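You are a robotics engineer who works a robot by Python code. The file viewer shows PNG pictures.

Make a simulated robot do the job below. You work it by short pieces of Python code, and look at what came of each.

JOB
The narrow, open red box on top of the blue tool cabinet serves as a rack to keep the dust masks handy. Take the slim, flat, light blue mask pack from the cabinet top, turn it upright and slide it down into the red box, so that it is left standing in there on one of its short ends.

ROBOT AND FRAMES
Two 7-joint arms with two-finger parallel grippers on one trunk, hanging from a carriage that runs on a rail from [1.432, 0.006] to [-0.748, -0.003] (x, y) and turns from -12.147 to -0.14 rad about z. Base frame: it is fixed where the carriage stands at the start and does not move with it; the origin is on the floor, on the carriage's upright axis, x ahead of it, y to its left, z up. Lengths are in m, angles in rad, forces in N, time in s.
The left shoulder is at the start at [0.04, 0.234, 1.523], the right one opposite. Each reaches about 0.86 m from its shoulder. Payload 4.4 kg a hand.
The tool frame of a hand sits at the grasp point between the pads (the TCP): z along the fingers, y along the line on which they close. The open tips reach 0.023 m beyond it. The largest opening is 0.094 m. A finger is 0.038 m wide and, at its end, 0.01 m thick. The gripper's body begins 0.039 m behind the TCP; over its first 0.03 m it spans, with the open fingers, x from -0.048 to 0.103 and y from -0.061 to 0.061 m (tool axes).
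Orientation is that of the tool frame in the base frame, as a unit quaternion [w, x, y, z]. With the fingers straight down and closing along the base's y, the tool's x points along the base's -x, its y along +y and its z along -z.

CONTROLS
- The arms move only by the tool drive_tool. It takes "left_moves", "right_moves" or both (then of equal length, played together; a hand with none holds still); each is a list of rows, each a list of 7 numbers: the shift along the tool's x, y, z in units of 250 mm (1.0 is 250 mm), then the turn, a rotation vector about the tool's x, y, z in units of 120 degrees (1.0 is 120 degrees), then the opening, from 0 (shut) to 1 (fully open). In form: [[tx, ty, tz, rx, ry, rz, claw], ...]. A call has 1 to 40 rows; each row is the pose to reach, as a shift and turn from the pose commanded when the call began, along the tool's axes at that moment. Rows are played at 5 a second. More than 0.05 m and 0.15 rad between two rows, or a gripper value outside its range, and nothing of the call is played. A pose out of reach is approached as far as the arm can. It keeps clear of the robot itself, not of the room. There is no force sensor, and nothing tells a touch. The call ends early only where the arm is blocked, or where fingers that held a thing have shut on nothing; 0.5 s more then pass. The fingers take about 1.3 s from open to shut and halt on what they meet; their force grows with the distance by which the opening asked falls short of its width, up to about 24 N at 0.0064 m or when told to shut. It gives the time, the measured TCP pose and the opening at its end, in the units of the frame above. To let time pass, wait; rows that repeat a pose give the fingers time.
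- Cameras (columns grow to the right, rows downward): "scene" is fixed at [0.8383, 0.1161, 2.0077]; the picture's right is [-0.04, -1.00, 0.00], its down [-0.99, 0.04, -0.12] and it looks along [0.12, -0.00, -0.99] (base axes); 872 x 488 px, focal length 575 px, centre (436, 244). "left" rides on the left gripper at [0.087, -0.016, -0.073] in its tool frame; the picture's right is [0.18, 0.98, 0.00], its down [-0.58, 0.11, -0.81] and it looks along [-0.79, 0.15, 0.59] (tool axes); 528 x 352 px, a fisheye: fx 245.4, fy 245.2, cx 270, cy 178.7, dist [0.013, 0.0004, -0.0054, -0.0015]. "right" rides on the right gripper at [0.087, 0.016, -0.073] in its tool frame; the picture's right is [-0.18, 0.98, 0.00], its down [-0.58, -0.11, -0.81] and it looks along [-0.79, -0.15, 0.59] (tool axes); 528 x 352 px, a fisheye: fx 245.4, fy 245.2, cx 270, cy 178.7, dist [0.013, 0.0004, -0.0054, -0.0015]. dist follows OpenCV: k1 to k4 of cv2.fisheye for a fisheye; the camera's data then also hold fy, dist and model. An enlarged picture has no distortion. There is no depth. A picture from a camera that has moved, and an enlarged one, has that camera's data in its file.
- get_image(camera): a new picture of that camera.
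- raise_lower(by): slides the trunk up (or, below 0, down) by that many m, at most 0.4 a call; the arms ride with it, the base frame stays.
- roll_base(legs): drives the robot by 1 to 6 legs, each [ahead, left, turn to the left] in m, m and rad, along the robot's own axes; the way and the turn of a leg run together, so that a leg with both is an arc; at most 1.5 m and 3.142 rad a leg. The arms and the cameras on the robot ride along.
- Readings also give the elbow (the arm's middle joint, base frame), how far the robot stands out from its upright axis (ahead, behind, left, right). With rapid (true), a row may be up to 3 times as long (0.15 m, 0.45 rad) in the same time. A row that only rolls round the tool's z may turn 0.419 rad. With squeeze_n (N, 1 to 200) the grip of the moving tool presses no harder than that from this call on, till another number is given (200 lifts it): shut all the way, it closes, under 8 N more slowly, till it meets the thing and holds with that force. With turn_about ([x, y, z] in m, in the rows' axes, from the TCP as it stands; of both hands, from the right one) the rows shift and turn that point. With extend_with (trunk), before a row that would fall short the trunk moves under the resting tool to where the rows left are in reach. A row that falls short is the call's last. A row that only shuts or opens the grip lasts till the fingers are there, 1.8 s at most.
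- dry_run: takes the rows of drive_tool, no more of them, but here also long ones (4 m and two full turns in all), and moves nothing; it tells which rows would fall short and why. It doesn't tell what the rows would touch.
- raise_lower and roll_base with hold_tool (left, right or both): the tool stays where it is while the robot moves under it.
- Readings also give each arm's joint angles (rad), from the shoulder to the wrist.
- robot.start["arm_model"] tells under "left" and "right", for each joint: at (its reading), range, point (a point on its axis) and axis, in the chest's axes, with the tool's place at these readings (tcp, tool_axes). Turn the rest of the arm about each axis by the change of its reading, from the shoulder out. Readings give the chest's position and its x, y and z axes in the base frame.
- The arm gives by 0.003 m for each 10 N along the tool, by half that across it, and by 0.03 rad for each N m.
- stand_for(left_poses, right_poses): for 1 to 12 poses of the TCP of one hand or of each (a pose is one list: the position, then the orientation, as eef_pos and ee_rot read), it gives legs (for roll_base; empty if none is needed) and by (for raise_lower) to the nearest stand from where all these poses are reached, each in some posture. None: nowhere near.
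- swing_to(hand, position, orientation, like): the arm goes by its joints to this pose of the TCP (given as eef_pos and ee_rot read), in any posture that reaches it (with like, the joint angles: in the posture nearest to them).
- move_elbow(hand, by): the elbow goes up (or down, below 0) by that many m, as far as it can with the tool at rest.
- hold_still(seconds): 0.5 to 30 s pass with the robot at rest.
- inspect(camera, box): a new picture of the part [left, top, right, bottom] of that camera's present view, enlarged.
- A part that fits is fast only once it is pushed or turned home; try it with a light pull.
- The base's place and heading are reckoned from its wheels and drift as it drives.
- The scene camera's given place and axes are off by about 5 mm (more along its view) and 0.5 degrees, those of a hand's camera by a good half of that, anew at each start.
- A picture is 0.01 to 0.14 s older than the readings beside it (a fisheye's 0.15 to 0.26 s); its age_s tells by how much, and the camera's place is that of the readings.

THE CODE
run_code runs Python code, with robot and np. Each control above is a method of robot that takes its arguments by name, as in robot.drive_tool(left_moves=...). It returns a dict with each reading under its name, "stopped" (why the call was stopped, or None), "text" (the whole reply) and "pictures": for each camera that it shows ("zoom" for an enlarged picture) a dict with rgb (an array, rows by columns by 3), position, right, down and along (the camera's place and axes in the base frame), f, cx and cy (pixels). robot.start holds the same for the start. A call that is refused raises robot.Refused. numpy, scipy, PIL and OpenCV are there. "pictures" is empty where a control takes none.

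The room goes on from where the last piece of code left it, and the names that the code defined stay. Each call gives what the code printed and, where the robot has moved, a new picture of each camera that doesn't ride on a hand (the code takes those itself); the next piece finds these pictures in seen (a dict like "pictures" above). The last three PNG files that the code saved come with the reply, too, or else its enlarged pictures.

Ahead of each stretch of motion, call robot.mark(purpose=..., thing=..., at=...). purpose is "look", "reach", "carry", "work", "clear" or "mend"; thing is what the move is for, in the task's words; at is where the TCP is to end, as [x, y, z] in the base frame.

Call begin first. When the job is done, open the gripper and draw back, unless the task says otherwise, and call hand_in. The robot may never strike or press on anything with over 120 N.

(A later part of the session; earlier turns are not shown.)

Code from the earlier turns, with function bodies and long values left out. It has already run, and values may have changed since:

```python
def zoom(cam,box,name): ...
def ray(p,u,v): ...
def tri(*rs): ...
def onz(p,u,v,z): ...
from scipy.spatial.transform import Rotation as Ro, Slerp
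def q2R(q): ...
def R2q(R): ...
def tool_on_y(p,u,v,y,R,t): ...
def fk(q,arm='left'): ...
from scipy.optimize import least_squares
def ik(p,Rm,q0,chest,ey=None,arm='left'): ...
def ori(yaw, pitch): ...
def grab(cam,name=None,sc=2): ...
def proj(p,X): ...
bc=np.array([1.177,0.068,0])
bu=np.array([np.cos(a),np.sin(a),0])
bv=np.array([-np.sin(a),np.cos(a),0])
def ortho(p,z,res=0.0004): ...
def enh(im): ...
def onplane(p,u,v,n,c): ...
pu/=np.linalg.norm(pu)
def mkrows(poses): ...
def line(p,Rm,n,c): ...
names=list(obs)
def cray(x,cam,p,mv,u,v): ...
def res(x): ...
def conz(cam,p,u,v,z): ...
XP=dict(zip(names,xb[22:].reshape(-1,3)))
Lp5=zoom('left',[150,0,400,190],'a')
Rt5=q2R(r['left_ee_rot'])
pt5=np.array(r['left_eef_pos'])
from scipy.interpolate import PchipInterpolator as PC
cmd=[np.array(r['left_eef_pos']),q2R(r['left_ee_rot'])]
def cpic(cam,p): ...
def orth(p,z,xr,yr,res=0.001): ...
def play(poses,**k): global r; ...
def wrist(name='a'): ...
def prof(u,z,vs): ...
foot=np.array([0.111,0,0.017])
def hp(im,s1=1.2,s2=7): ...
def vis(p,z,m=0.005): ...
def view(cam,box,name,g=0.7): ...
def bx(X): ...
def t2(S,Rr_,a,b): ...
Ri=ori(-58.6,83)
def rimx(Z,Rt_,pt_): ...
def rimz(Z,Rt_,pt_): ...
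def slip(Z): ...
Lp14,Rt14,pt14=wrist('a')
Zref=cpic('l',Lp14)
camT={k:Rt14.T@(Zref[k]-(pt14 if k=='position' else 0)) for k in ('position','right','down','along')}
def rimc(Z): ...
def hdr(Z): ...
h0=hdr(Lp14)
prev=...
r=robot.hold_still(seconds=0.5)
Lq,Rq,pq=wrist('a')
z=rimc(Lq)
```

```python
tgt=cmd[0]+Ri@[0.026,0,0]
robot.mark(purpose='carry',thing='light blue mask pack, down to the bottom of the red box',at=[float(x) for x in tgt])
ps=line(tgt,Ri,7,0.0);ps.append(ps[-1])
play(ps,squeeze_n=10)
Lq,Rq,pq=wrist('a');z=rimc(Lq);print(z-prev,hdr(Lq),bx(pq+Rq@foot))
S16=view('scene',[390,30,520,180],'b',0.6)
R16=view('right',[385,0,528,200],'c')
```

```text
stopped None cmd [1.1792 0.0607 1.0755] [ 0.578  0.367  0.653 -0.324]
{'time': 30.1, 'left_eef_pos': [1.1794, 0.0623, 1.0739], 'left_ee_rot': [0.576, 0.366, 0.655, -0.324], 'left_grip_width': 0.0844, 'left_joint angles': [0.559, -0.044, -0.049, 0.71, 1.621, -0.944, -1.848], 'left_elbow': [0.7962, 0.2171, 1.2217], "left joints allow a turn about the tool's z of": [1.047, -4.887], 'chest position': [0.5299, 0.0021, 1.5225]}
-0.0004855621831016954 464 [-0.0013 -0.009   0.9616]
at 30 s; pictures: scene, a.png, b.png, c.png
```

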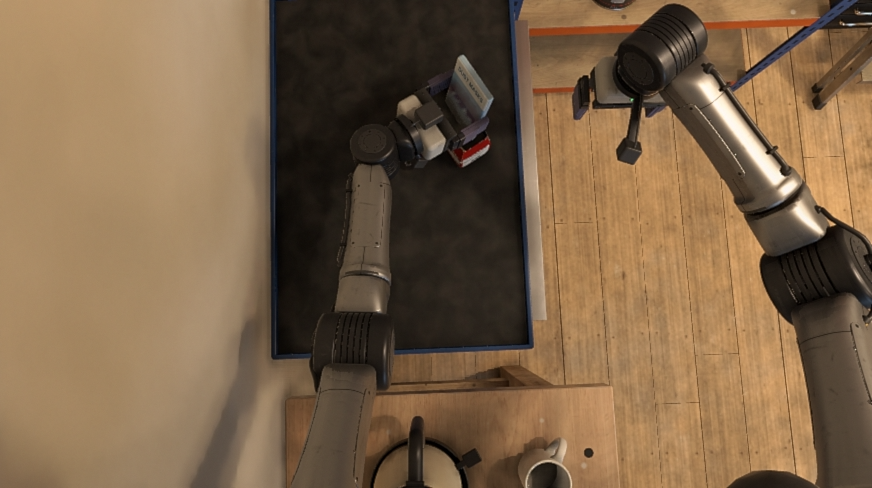

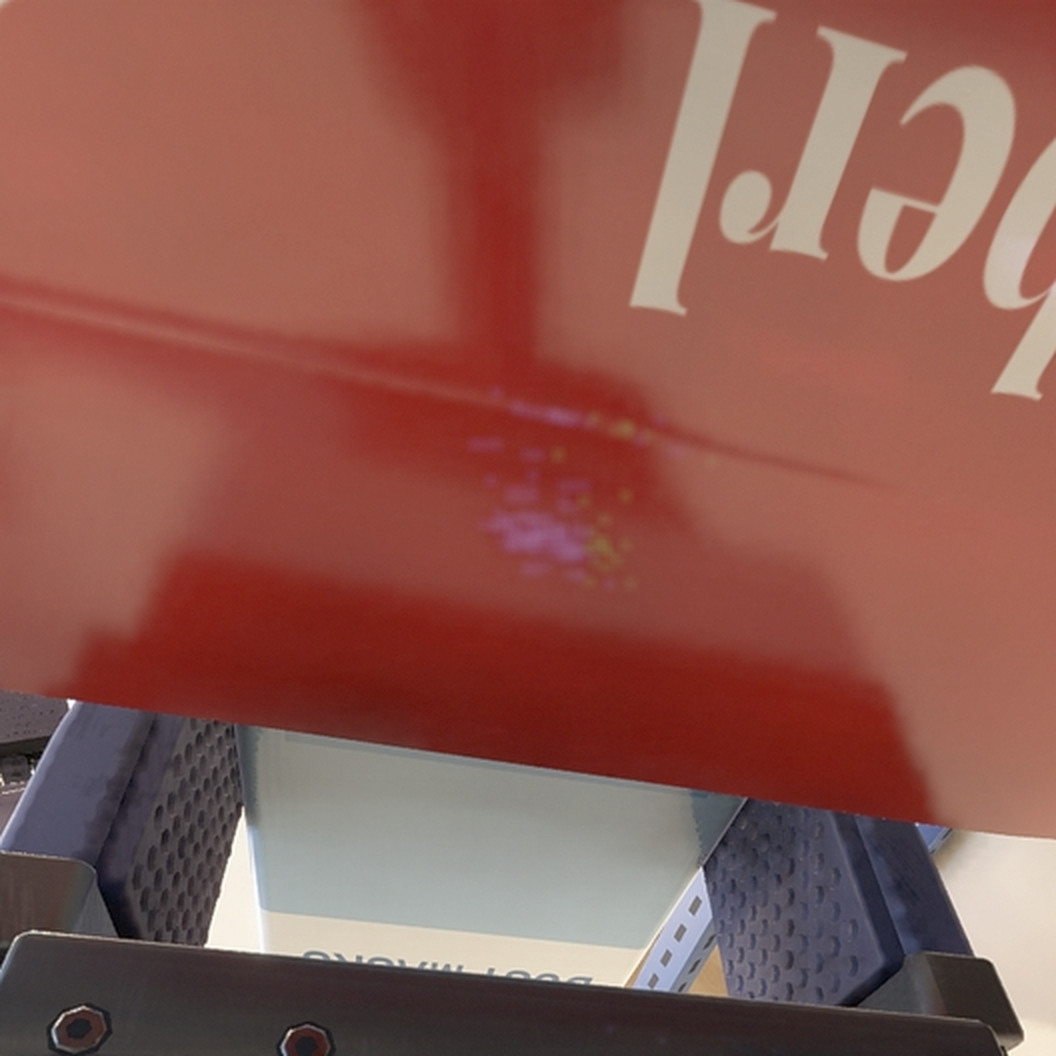

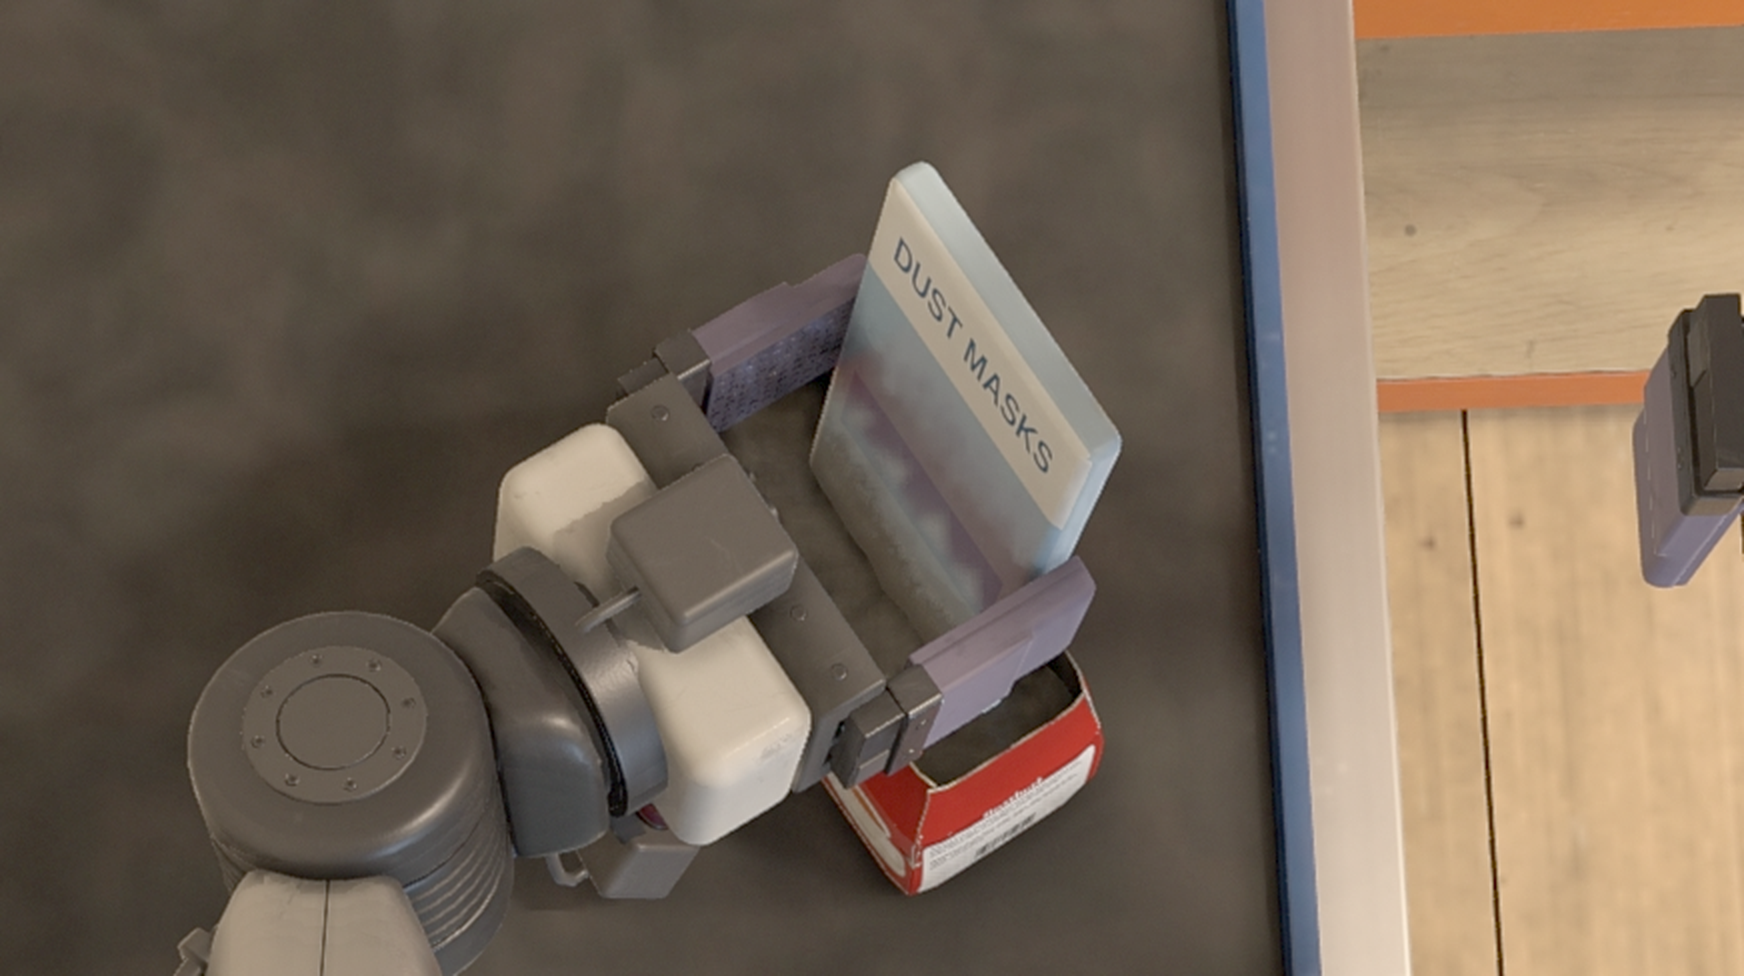

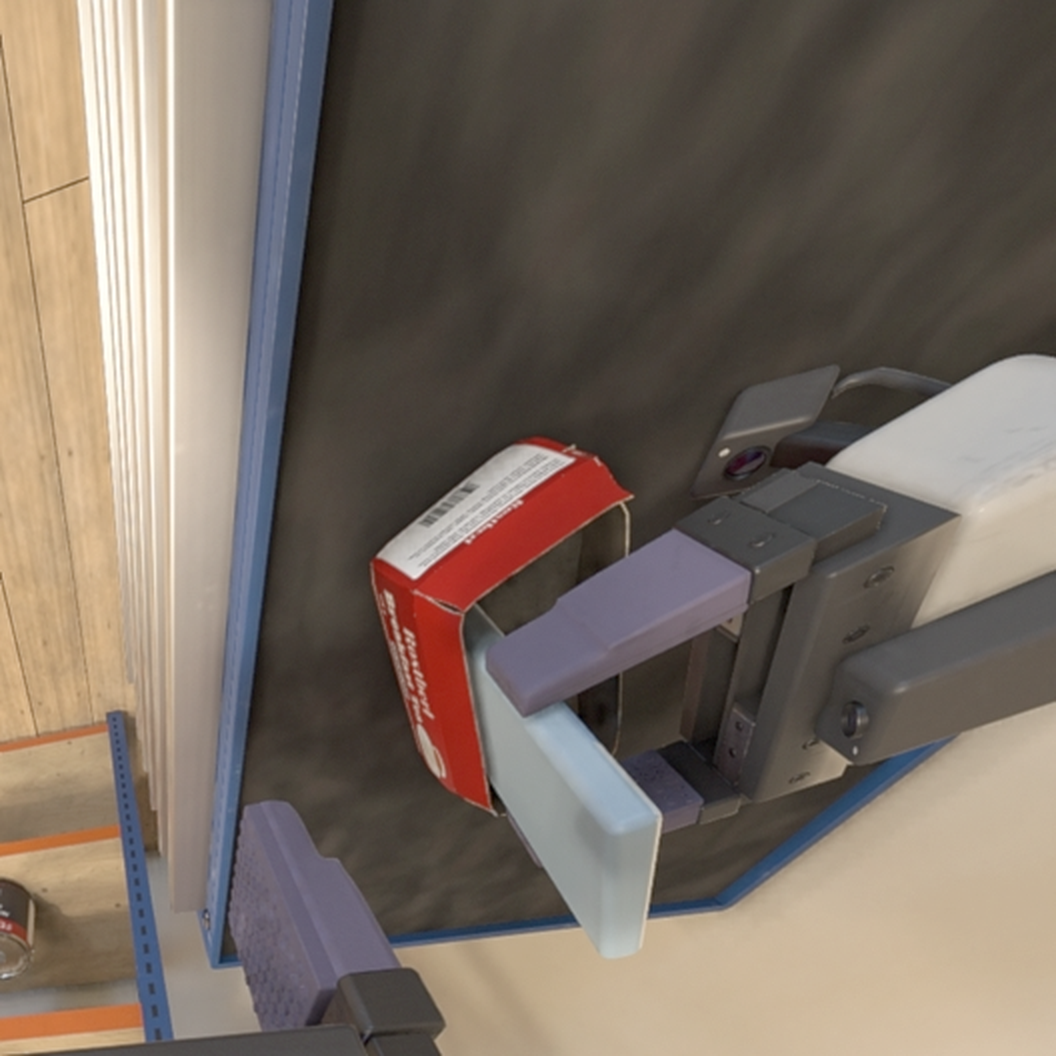

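```python
tgt=cmd[0]+0.085*bv+np.array([0,0,0.06])
robot.mark(purpose='clear',thing='light blue mask pack',at=[float(x) for x in tgt])
ps=[(cmd[0].copy(),Ri,1.0)]*2+line(tgt,Ri,8,1.0)
play(ps)
S17=view('scene',[390,30,520,180],'b',0.6)
R17=view('right',[385,0,528,200],'c')
Pl17=grab('left')
```

```text
stopped None cmd [1.1347 0.1331 1.1355] [ 0.578  0.367  0.653 -0.324]
{'time': 32.9, 'left_eef_pos': [1.1349, 0.1336, 1.1356], 'left_ee_rot': [0.576, 0.365, 0.656, -0.324], 'left_grip_width': 0.094, 'left_joint angles': [0.342, 0.112, -0.075, 1.25, 1.539, -0.993, -1.466], 'left_elbow': [0.7242, 0.2763, 1.1793], "left joints allow a turn about the tool's z of": [1.396, -4.538], 'chest position': [0.53, 0.0022, 1.5225]}
at 33 s; pictures: scene, b.png, c.png, left.png
```

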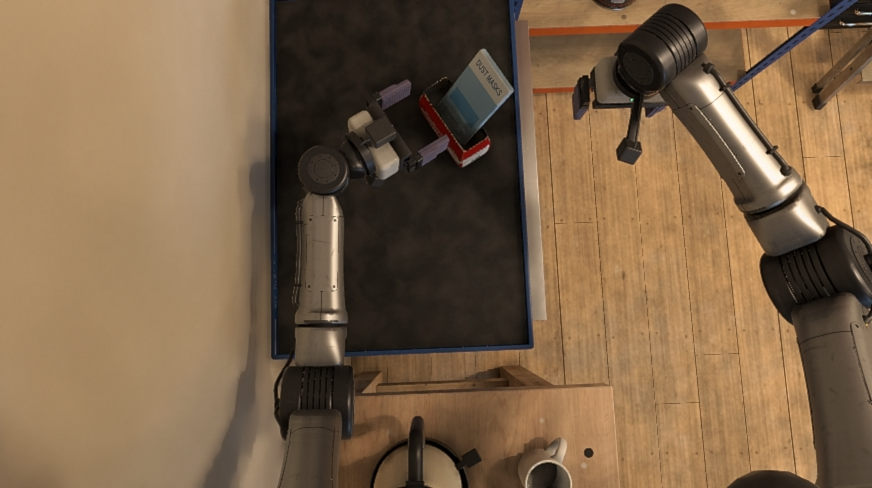

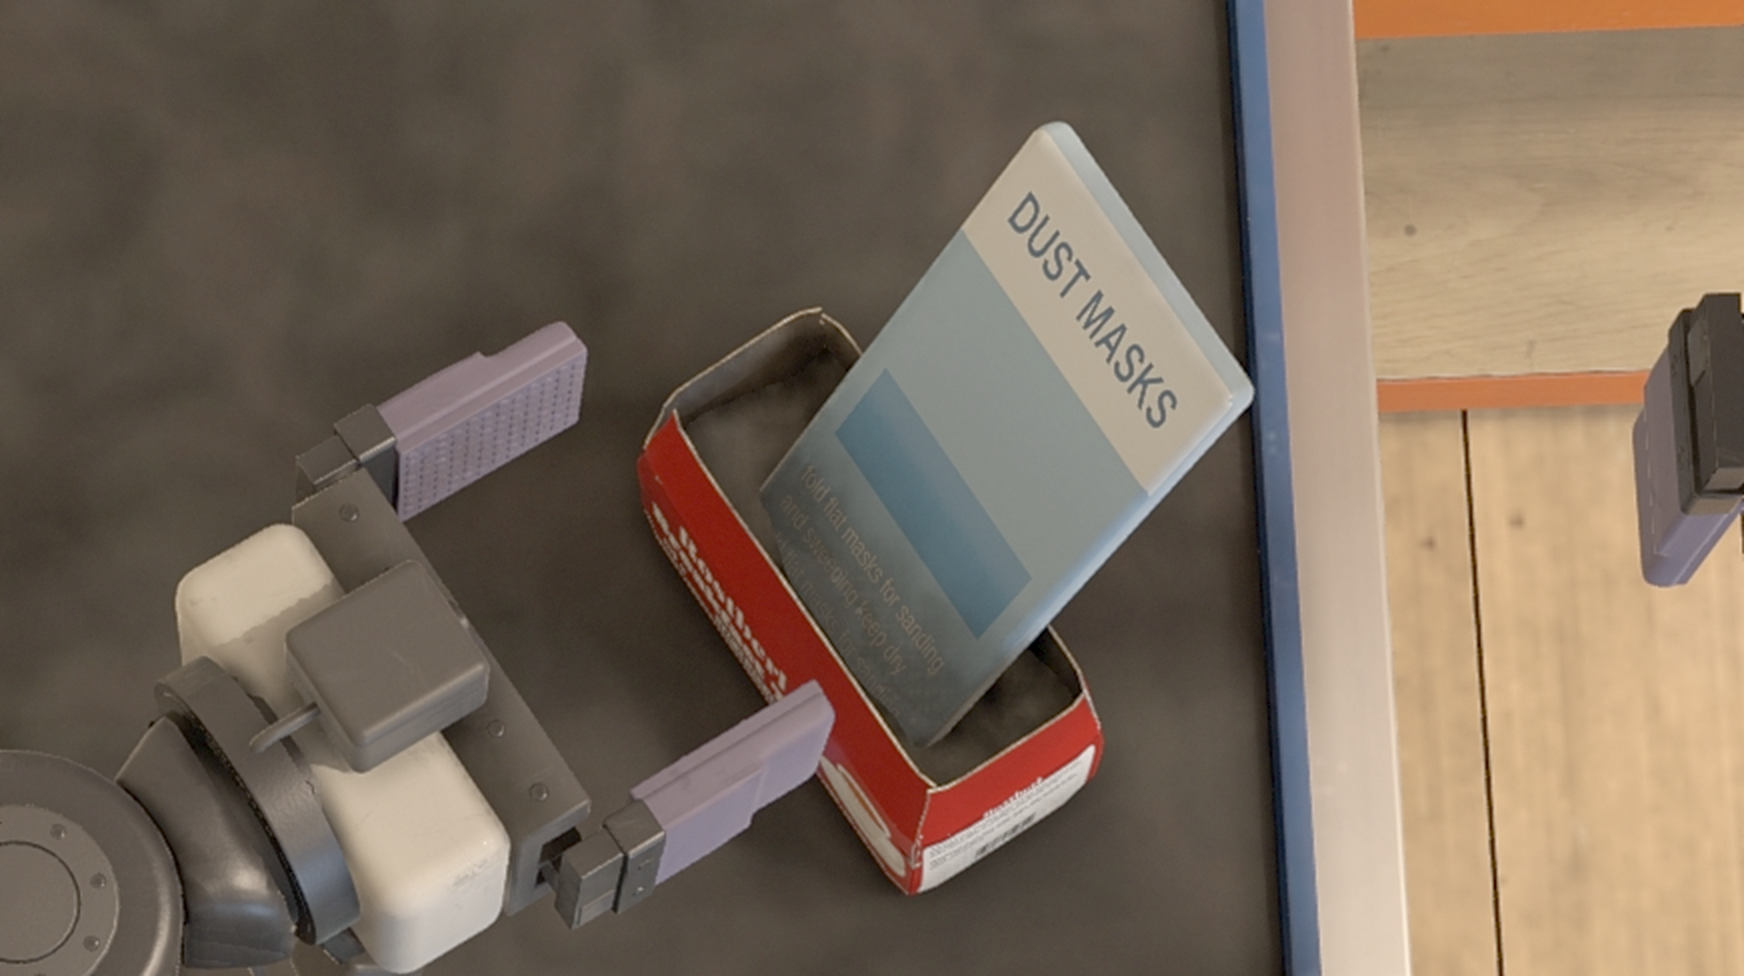

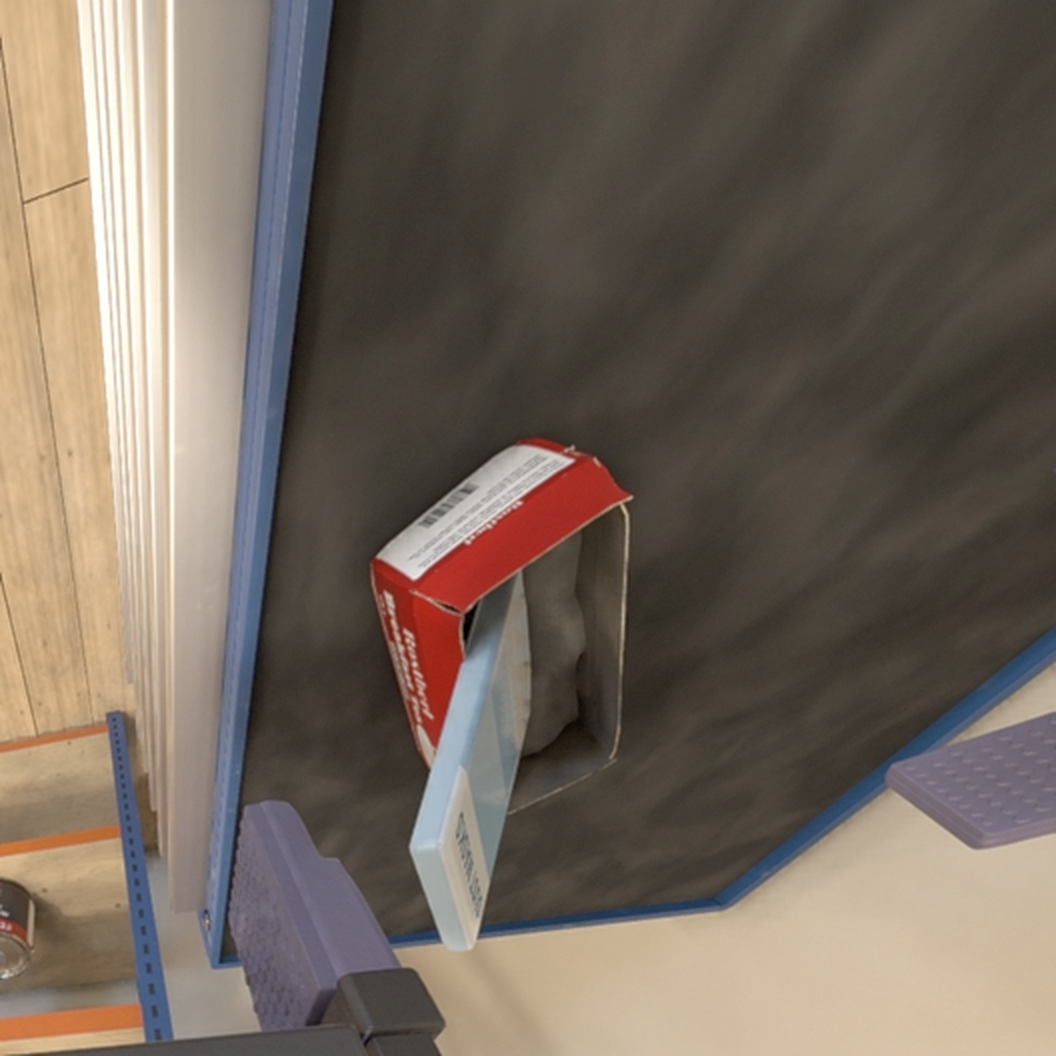

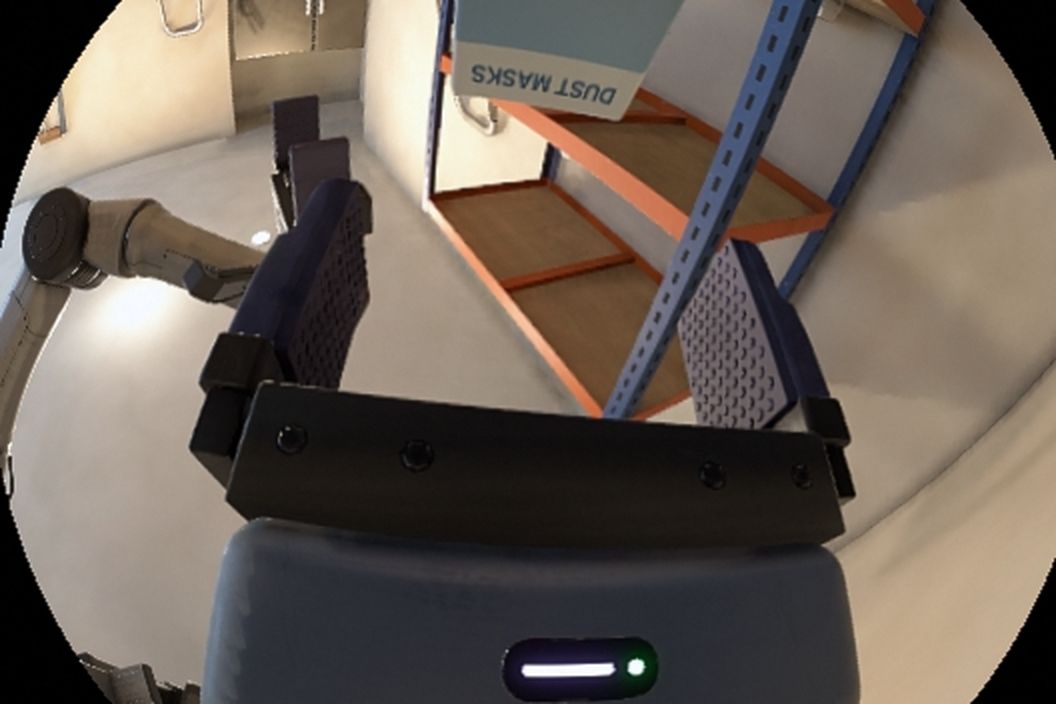

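```python
pc1=np.mean([XP[f'r{i}'] for i in range(4)],0)+pu*0.005
ax1=(XP['r2']+XP['r3']-XP['r0']-XP['r1']);ay1=(XP['r1']+XP['r2']-XP['r0']-XP['r3']);ay1/=np.linalg.norm(ay1);ax1=np.array([ay1[1],-ay1[0],0])
M={n:np.array([(XP[n]-pc1)@ax1,(XP[n]-pc1)@ay1,0.0063]) for n in names[:8]}
print(M)
def fitpack(ob,x0=None):
    R0=np.array([[0,0,1.],bu,np.cross([0,0,1.],bu)]).T
    def pose(x):return bc+np.array([0,0,1.05])+x[:3],R0@Ro.from_rotvec(x[3:]).as_matrix()
    def f(x):
        c,Rm=pose(x);e=[]
        for cam,Z,m,u,v in ob:
            o,d=ray(cpic(cam,Z),u/2,v/2);e+=list(np.cross(c+Rm@(M[m] if isinstance(m,str) else np.array(m))-o,d)*1000)
        return e
    so=least_squares(f,np.zeros(6));c,Rm=pose(so.x)
    ft=bx(c-Rm[:,0]*0.095);tp=bx(c+Rm[:,0]*0.095)
    print('rms mm',np.sqrt(np.mean(so.fun**2)).round(2),'centre',bx(c),'foot',ft,'top',tp,'lean',np.degrees(np.arccos(Rm[2,0])).round(1),'width axis',Rm[:,1]@bu,Rm[:,1]@bv,Rm[2,1])
    b=c-Rm[:,2]*0.0063;print('back face at rim height',bx(b+Rm[:,0]*(1.041-b[2])/Rm[2,0]))
    return c,Rm
ob=[('s',S17,'r0',979,640),('s',S17,'r1',834,431),('s',S17,'r2',885,367),('s',S17,'r3',1033,577),('s',S17,'Dt',1031,191),('s',S17,'Db',1006,221),
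('r',R17,(0.094,-0.0415,-0.0053),411,848),('r',R17,(0.094,-0.0415,0.0053),441,846),('r',R17,(0.094,0.0415,-0.0053),447,948),('r',R17,(0.094,0.0415,0.0053),472,948),
('l',Pl17,'Dt',610,107),('l',Pl17,'Db',618,89)]
cP,RP=fitpack(ob)
```

```text
{'r0': array([-0.019 , -0.0341,  0.0063]), 'r1': array([-0.019 ,  0.0338,  0.0063]), 'r2': array([0.009 , 0.0341, 0.0063]), 'r3': array([ 0.009 , -0.0338,  0.0063]), 'Dt': array([0.0811, 0.0326, 0.0063]), 'Db': array([0.0695, 0.0325, 0.0063]), 'K': array([ 0.0699, -0.0261,  0.0063]), 'T': array([0.0813, 0.0061, 0.0063])}
rms mm 0.44 centre [-0.0008 -0.0267  1.0479] foot [-0.0008  0.024   0.9676] top [-0.0008 -0.0774  1.1282] lean 32.3 width axis 0.9999885761806622 0.004108579414115682 0.002442761423060138
back face at rim height [-0.0007 -0.0298  1.041 ]
at 33 s; pictures: none, as the robot has not moved
```

```python
ob=[('s',S16,'Dt',900,236),('s',S16,'Db',891,262),('s',S16,(0.094,-0.0415,-0.0053),1122,437),('s',S16,(0.094,0.0415,-0.0053),926,160),('s',S16,'r3',1002,588),
('r',R16,(0.094,-0.0415,-0.0053),612,836),('r',R16,(0.094,-0.0415,0.0053),661,813),('r',R16,(0.094,0.0415,-0.0053),604,958),('r',R16,(0.094,0.0415,0.0053),641,950),('l',Lq,'r3',285,741),('l',Lq,'r2',706,798)]
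fitpack(ob)
Rg=ori(-58.4,57.7);pg=cP+RP[:,0]*0.055-Rg[:,2]*0.008-0.0005*bu;print(bx(pg))
pre=pg-Rg[:,2]*0.035
W=np.array([[*cmd[0],-58.6,83],[*pre,-58.4,57.7],[*pg,-58.4,57.7]])
f=PC([-1,0,7,12,13],np.vstack([W[0],W,W[-1]]))
app=[(f(i)[:3],ori(*f(i)[3:]),1.0) for i in range(1,13)]
for p,Rm,c in app:print(bx(p),bx(p+Rm@[0.103,0,-0.045]),bx(p+Rm@[0.019,0,0.023]))
print(robot.dry_run(left_moves=[[float(x) for x in w] for w in mkrows(app)])['text'])
S18=view('scene',[390,30,520,180],'b',0.6)
```

```text
rms mm 0.5 centre [-0.0012 -0.0218  1.0604] foot [-0.0023 -0.0105  0.9661] top [-0.     -0.0331  1.1547] lean 6.9 width axis 0.9999203027629427 0.004847216768853612 -0.011657298660531046
back face at rim height [-0.0014 -0.0258  1.041 ]
[-0.0013 -0.0493  1.0986]
[-0.0019  0.0732  1.1349] [-0.0017  0.1328  1.0396] [-0.002   0.0532  1.1127]
[-0.0018  0.0616  1.1332] [-0.0017  0.1271  1.0418] [-0.0019  0.0431  1.1098]
[-0.0017  0.0453  1.1306] [-0.0016  0.1183  1.0452] [-0.0017  0.0288  1.1058]
[-0.0016  0.0265  1.1275] [-0.0014  0.1073  1.0494] [-0.0016  0.0125  1.1012]
[-0.0014  0.0078  1.1241] [-0.0014  0.0951  1.0532] [-0.0014 -0.0039  1.0967]
[-0.0013 -0.0084  1.1206] [-0.0013  0.0831  1.0554] [-0.0013 -0.0184  1.0925]
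[-0.0013 -0.0197  1.1173] [-0.0013  0.0733  1.0543] [-0.0013 -0.029   1.089 ]
[-0.0013 -0.028   1.1134] [-0.0013  0.0651  1.0504] [-0.0013 -0.0373  1.0851]
[-0.0013 -0.036   1.1085] [-0.0013  0.0571  1.0455] [-0.0013 -0.0453  1.0802]
[-0.0013 -0.0428  1.1037] [-0.0013  0.0503  1.0407] [-0.0013 -0.0521  1.0754]
[-0.0013 -0.0475  1.1001] [-0.0013  0.0455  1.0371] [-0.0013 -0.0568  1.0717]
[-0.0013 -0.0493  1.0986] [-0.0013  0.0438  1.0356] [-0.0013 -0.0586  1.0703]
every row is in reach
at 33 s; pictures: scene, b.png
```

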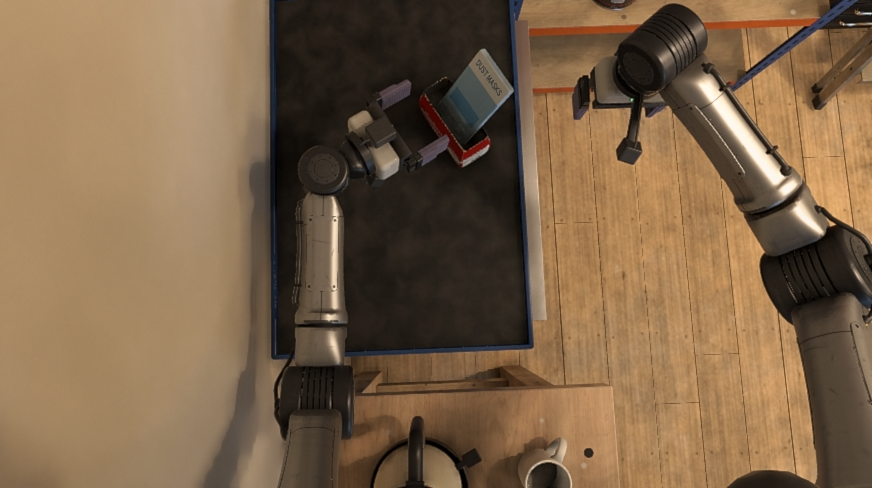

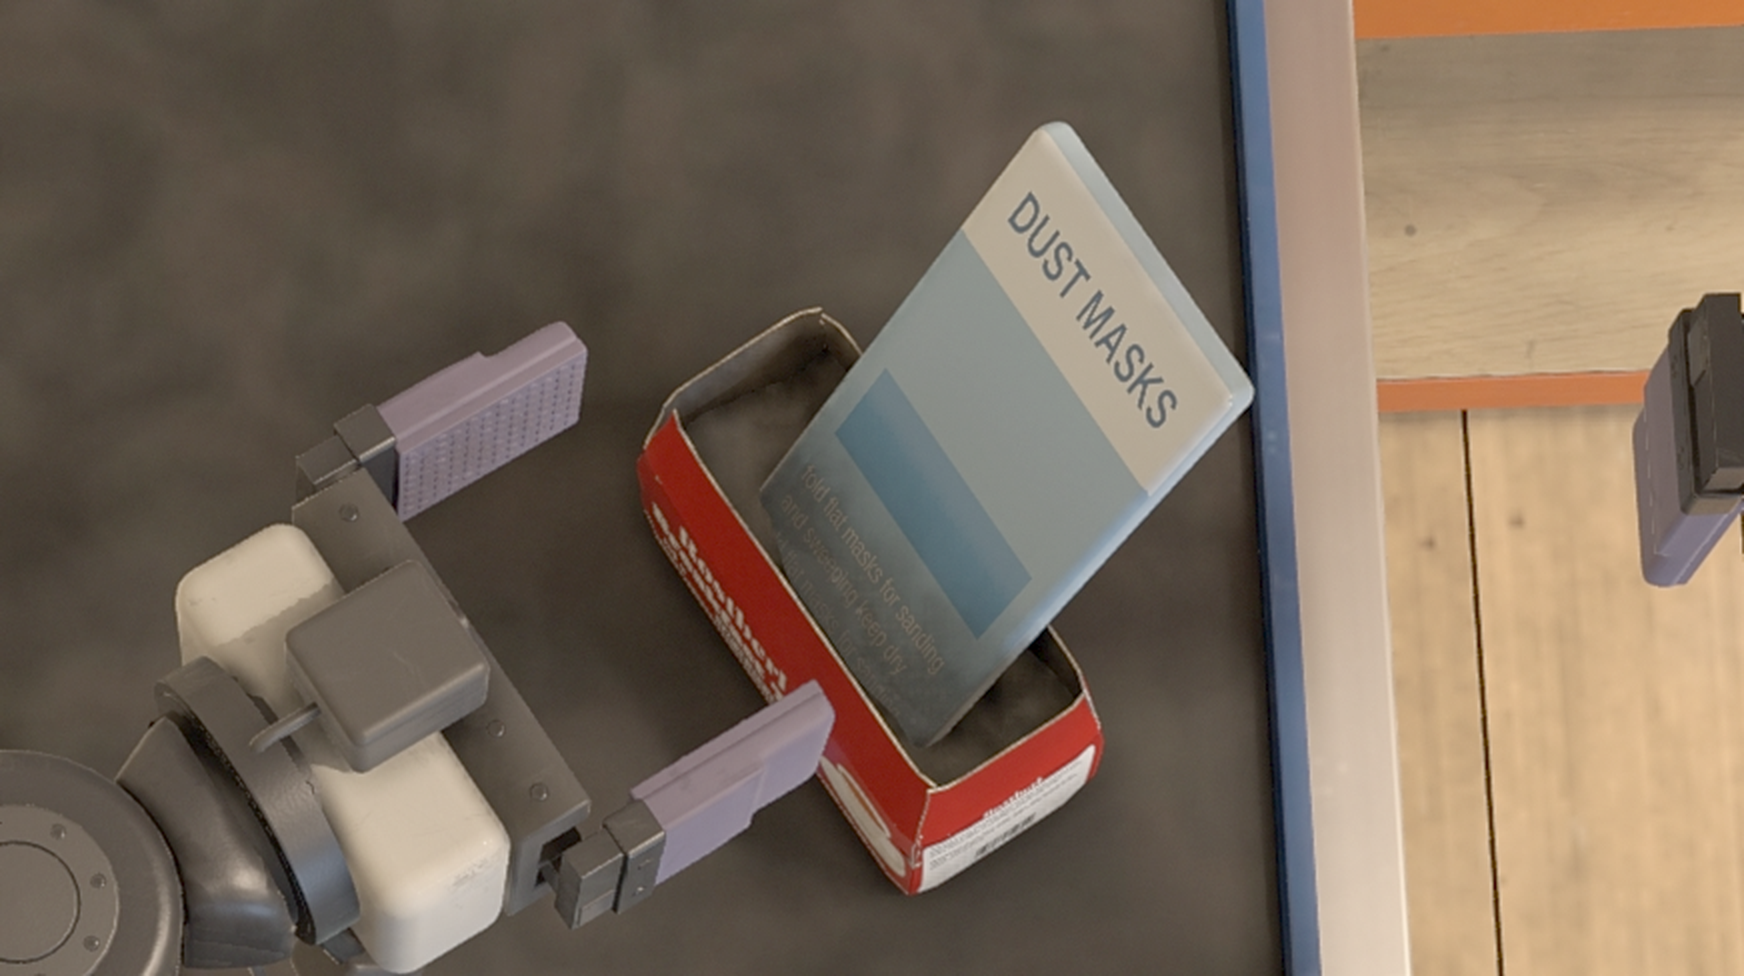

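```python
robot.mark(purpose='mend',thing='light blue mask pack, grip to straighten it in the red box',at=[float(x) for x in pg])
play(app+[(pg,Rg,0.0)],squeeze_n=200)
L19,Rt19,pt19=wrist('a')
S19=view('scene',[390,30,520,180],'b',0.6)
R19=view('right',[385,0,528,200],'c')
```

```text
stopped None cmd [1.2018 0.0253 1.0986] [ 0.421  0.427  0.765 -0.235]
{'time': 36.7, 'left_eef_pos': [1.2013, 0.026, 1.0987], 'left_ee_rot': [0.419, 0.427, 0.766, -0.234], 'left_grip_width': 0.0842, 'left_joint angles': [0.644, -0.012, -0.347, 0.878, 1.058, -0.857, -1.115], 'left_elbow': [0.8168, 0.2209, 1.2398], "left joints allow a turn about the tool's z of": [1.92, -3.665], 'chest position': [0.53, 0.0021, 1.5225]}
at 37 s; pictures: scene, a.png, b.png, c.png
```

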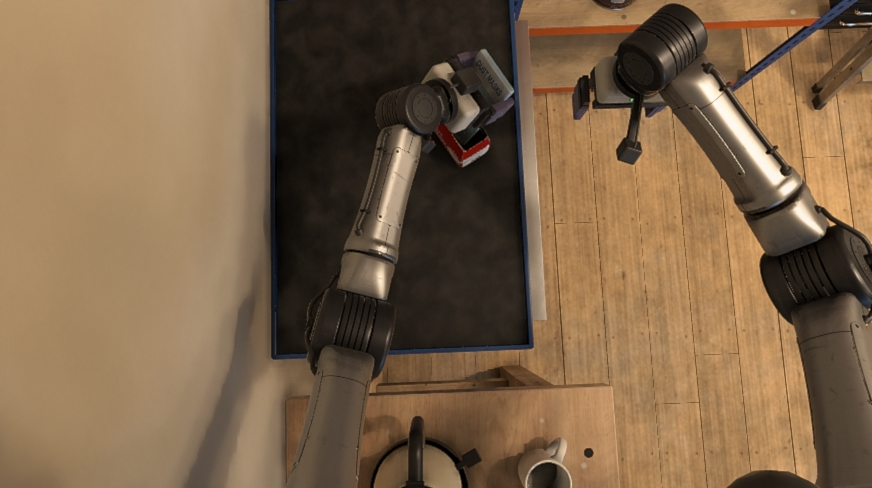

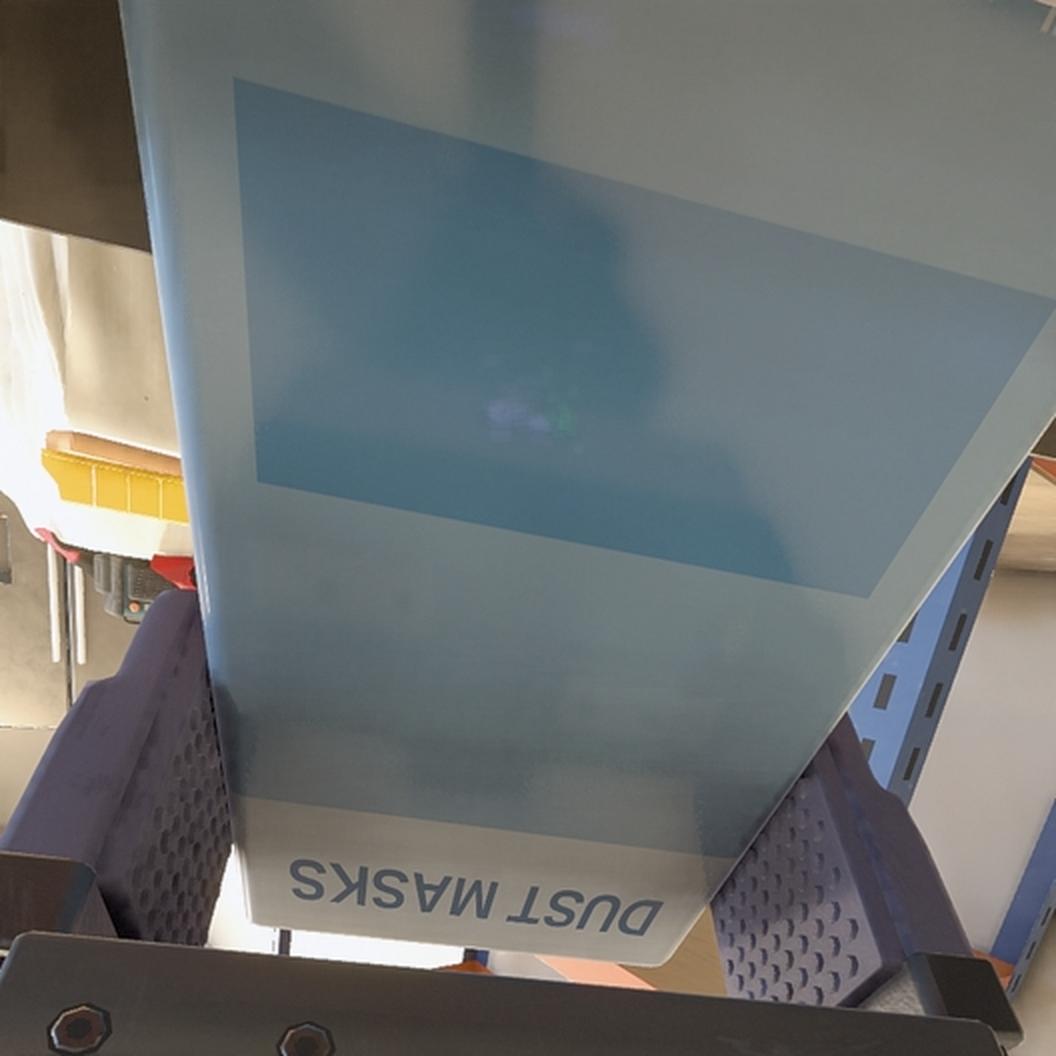

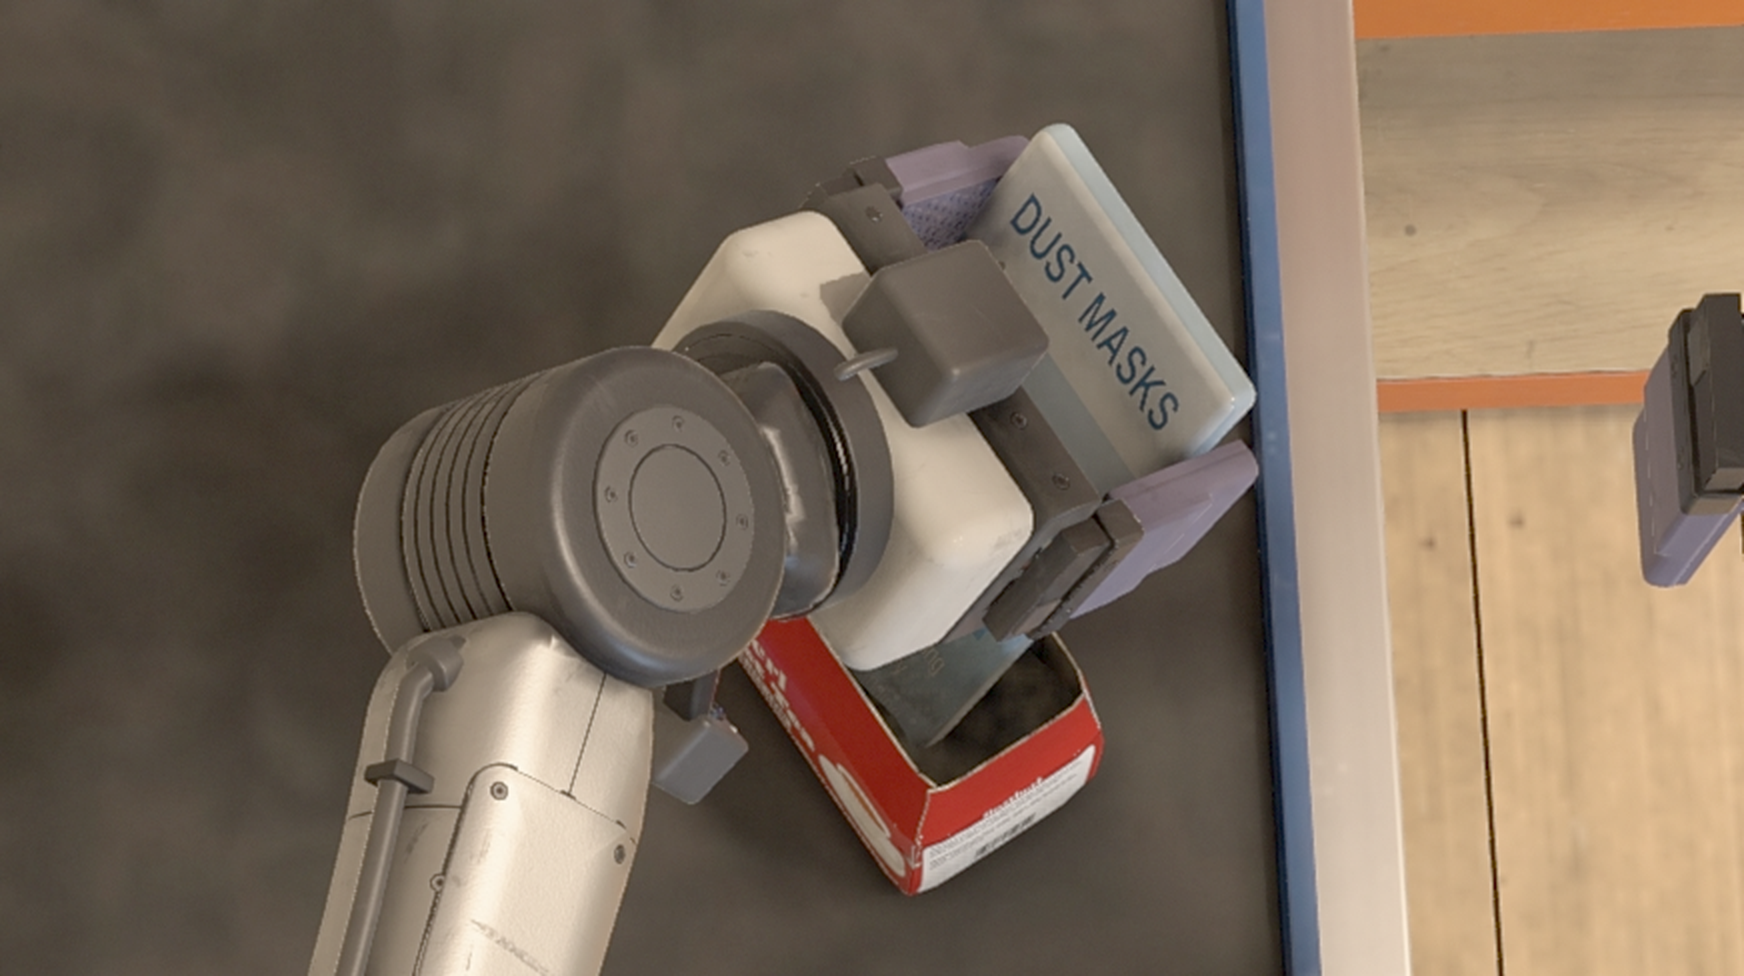

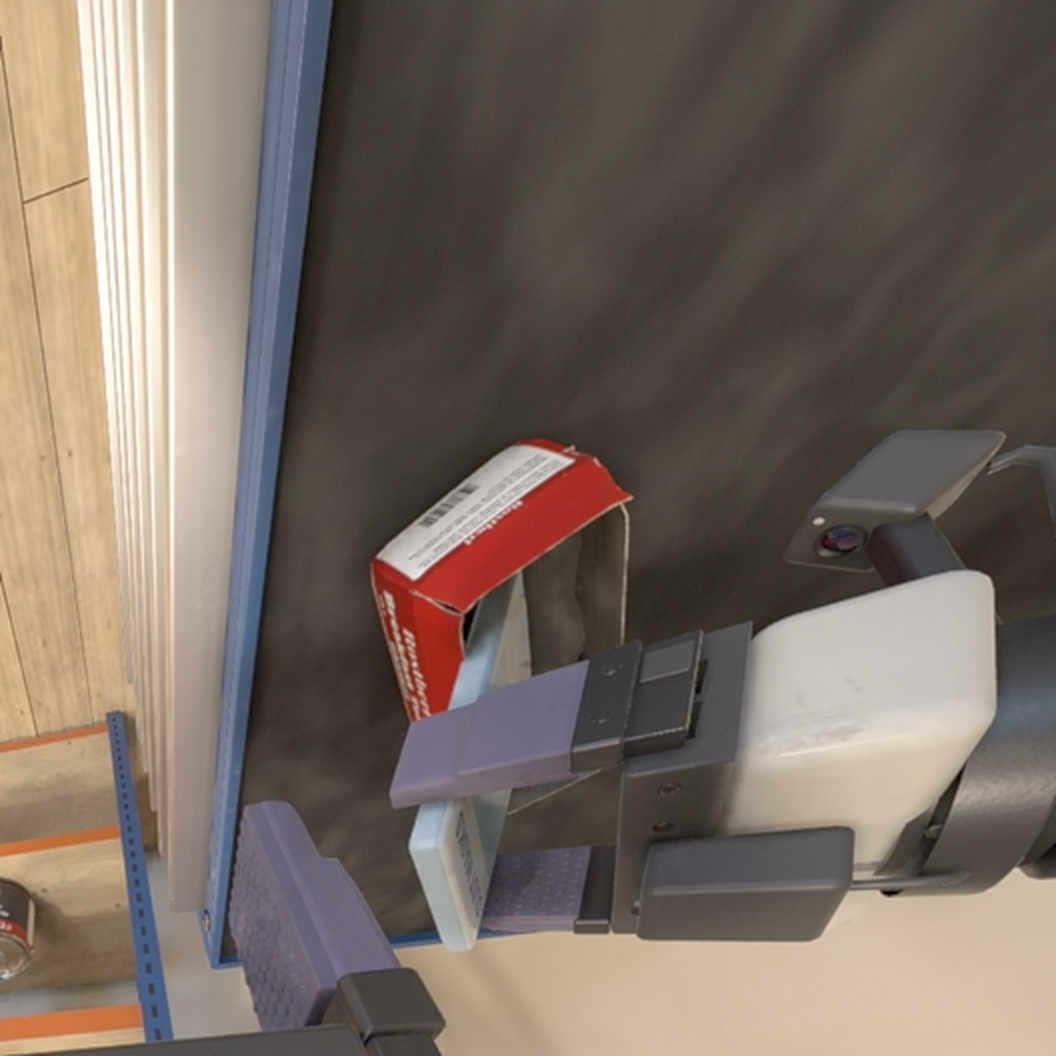

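```python
def inhand(Z,Rt_,pt_,ob):
    R0=np.diag([-1.,1,-1])
    def f(x):
        Rm=R0@Ro.from_rotvec(x[3:]).as_matrix();e=[]
        for m,u,v in ob:
            e+=list(proj(cpic('l',Z),pt_+Rt_@(x[:3]+Rm@M[m]))*2-[u,v])
        return e
    so=least_squares(f,[0.05,0,0.01,0,0,0]);print(so.x[:3],np.degrees(so.x[3:]),np.sqrt(np.mean(so.fun**2)));return so.x
x5=inhand(Lp5,Rt5,pt5,[('r0',247,-1),('r1',1039,215),('r2',859,526),('r3',269,408),('Dt',645,885),('Db',666,846)])
x19=inhand(L19,Rt19,pt19,[('r0',233,77),('r1',1058,299),('r2',868,598),('r3',258,481),('Dt',642,936),('Db',665,900)])
foot=np.array([0.150,0,0.008])
def pose_for(lean,vrim,zf,u=-0.0013,yaw=-58.4):
    th=np.radians(lean);Rm=ori(yaw,90-lean)
    vf=vrim+0.0063/np.cos(th)+(1.041-zf)*np.tan(th)
    return bc+u*bu+vf*bv+np.array([0,0,zf])-Rm@foot,Rm
W=np.array([[32.3,-0.0298,0.9676],[26,-0.0262,0.972],[14,-0.0255,0.9725],[4.5,-0.0258,0.970],[1.3,-0.026,0.967]])
f=PC([-1,0,3,6,9,12,13],np.vstack([W[0],W,W[-1]]))
ps=[(*pose_for(*f(i)),0.0) for i in range(1,13)];ps.append(ps[-1])
print(pose_for(*W[0])[0]-cmd[0])
robot.mark(purpose='mend',thing='light blue mask pack, straighten it in the red box',at=[float(x) for x in ps[-1][0]])
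play(ps)
L20,Rt20,pt20=wrist('a');print(bx(pt20+Rt20@foot),np.degrees([Rt20[:,0]@bu,Rt20[:,0]@bv]))
S20=view('scene',[390,30,520,180],'b',0.6)
R20=view('right',[385,0,528,200],'c')
```

```text
[ 0.0581 -0.0014  0.0178] [-0.509   0.0239  0.2783] 1.7331122169736968
[ 0.0558 -0.0002  0.0091] [-1.0486 -0.5178 -0.4635] 1.5553472476341832
[-0. -0.  0.]
stopped None cmd [1.1829 0.0559 1.1171] [ 0.61   0.349  0.624 -0.341]
{'time': 39.4, 'left_eef_pos': [1.1829, 0.0554, 1.1164], 'left_ee_rot': [0.609, 0.348, 0.626, -0.34], 'left_grip_width': 0.0842, 'left_joint angles': [0.527, -0.059, -0.031, 0.848, 1.637, -0.96, -1.787], 'left_elbow': [0.7874, 0.2148, 1.2165], "left joints allow a turn about the tool's z of": [1.222, -4.887], 'chest position': [0.53, 0.0021, 1.5225]}
[-0.0018 -0.0178  0.9662] [-0.1083  1.5188]
at 39 s; pictures: scene, a.png, b.png, c.png
```

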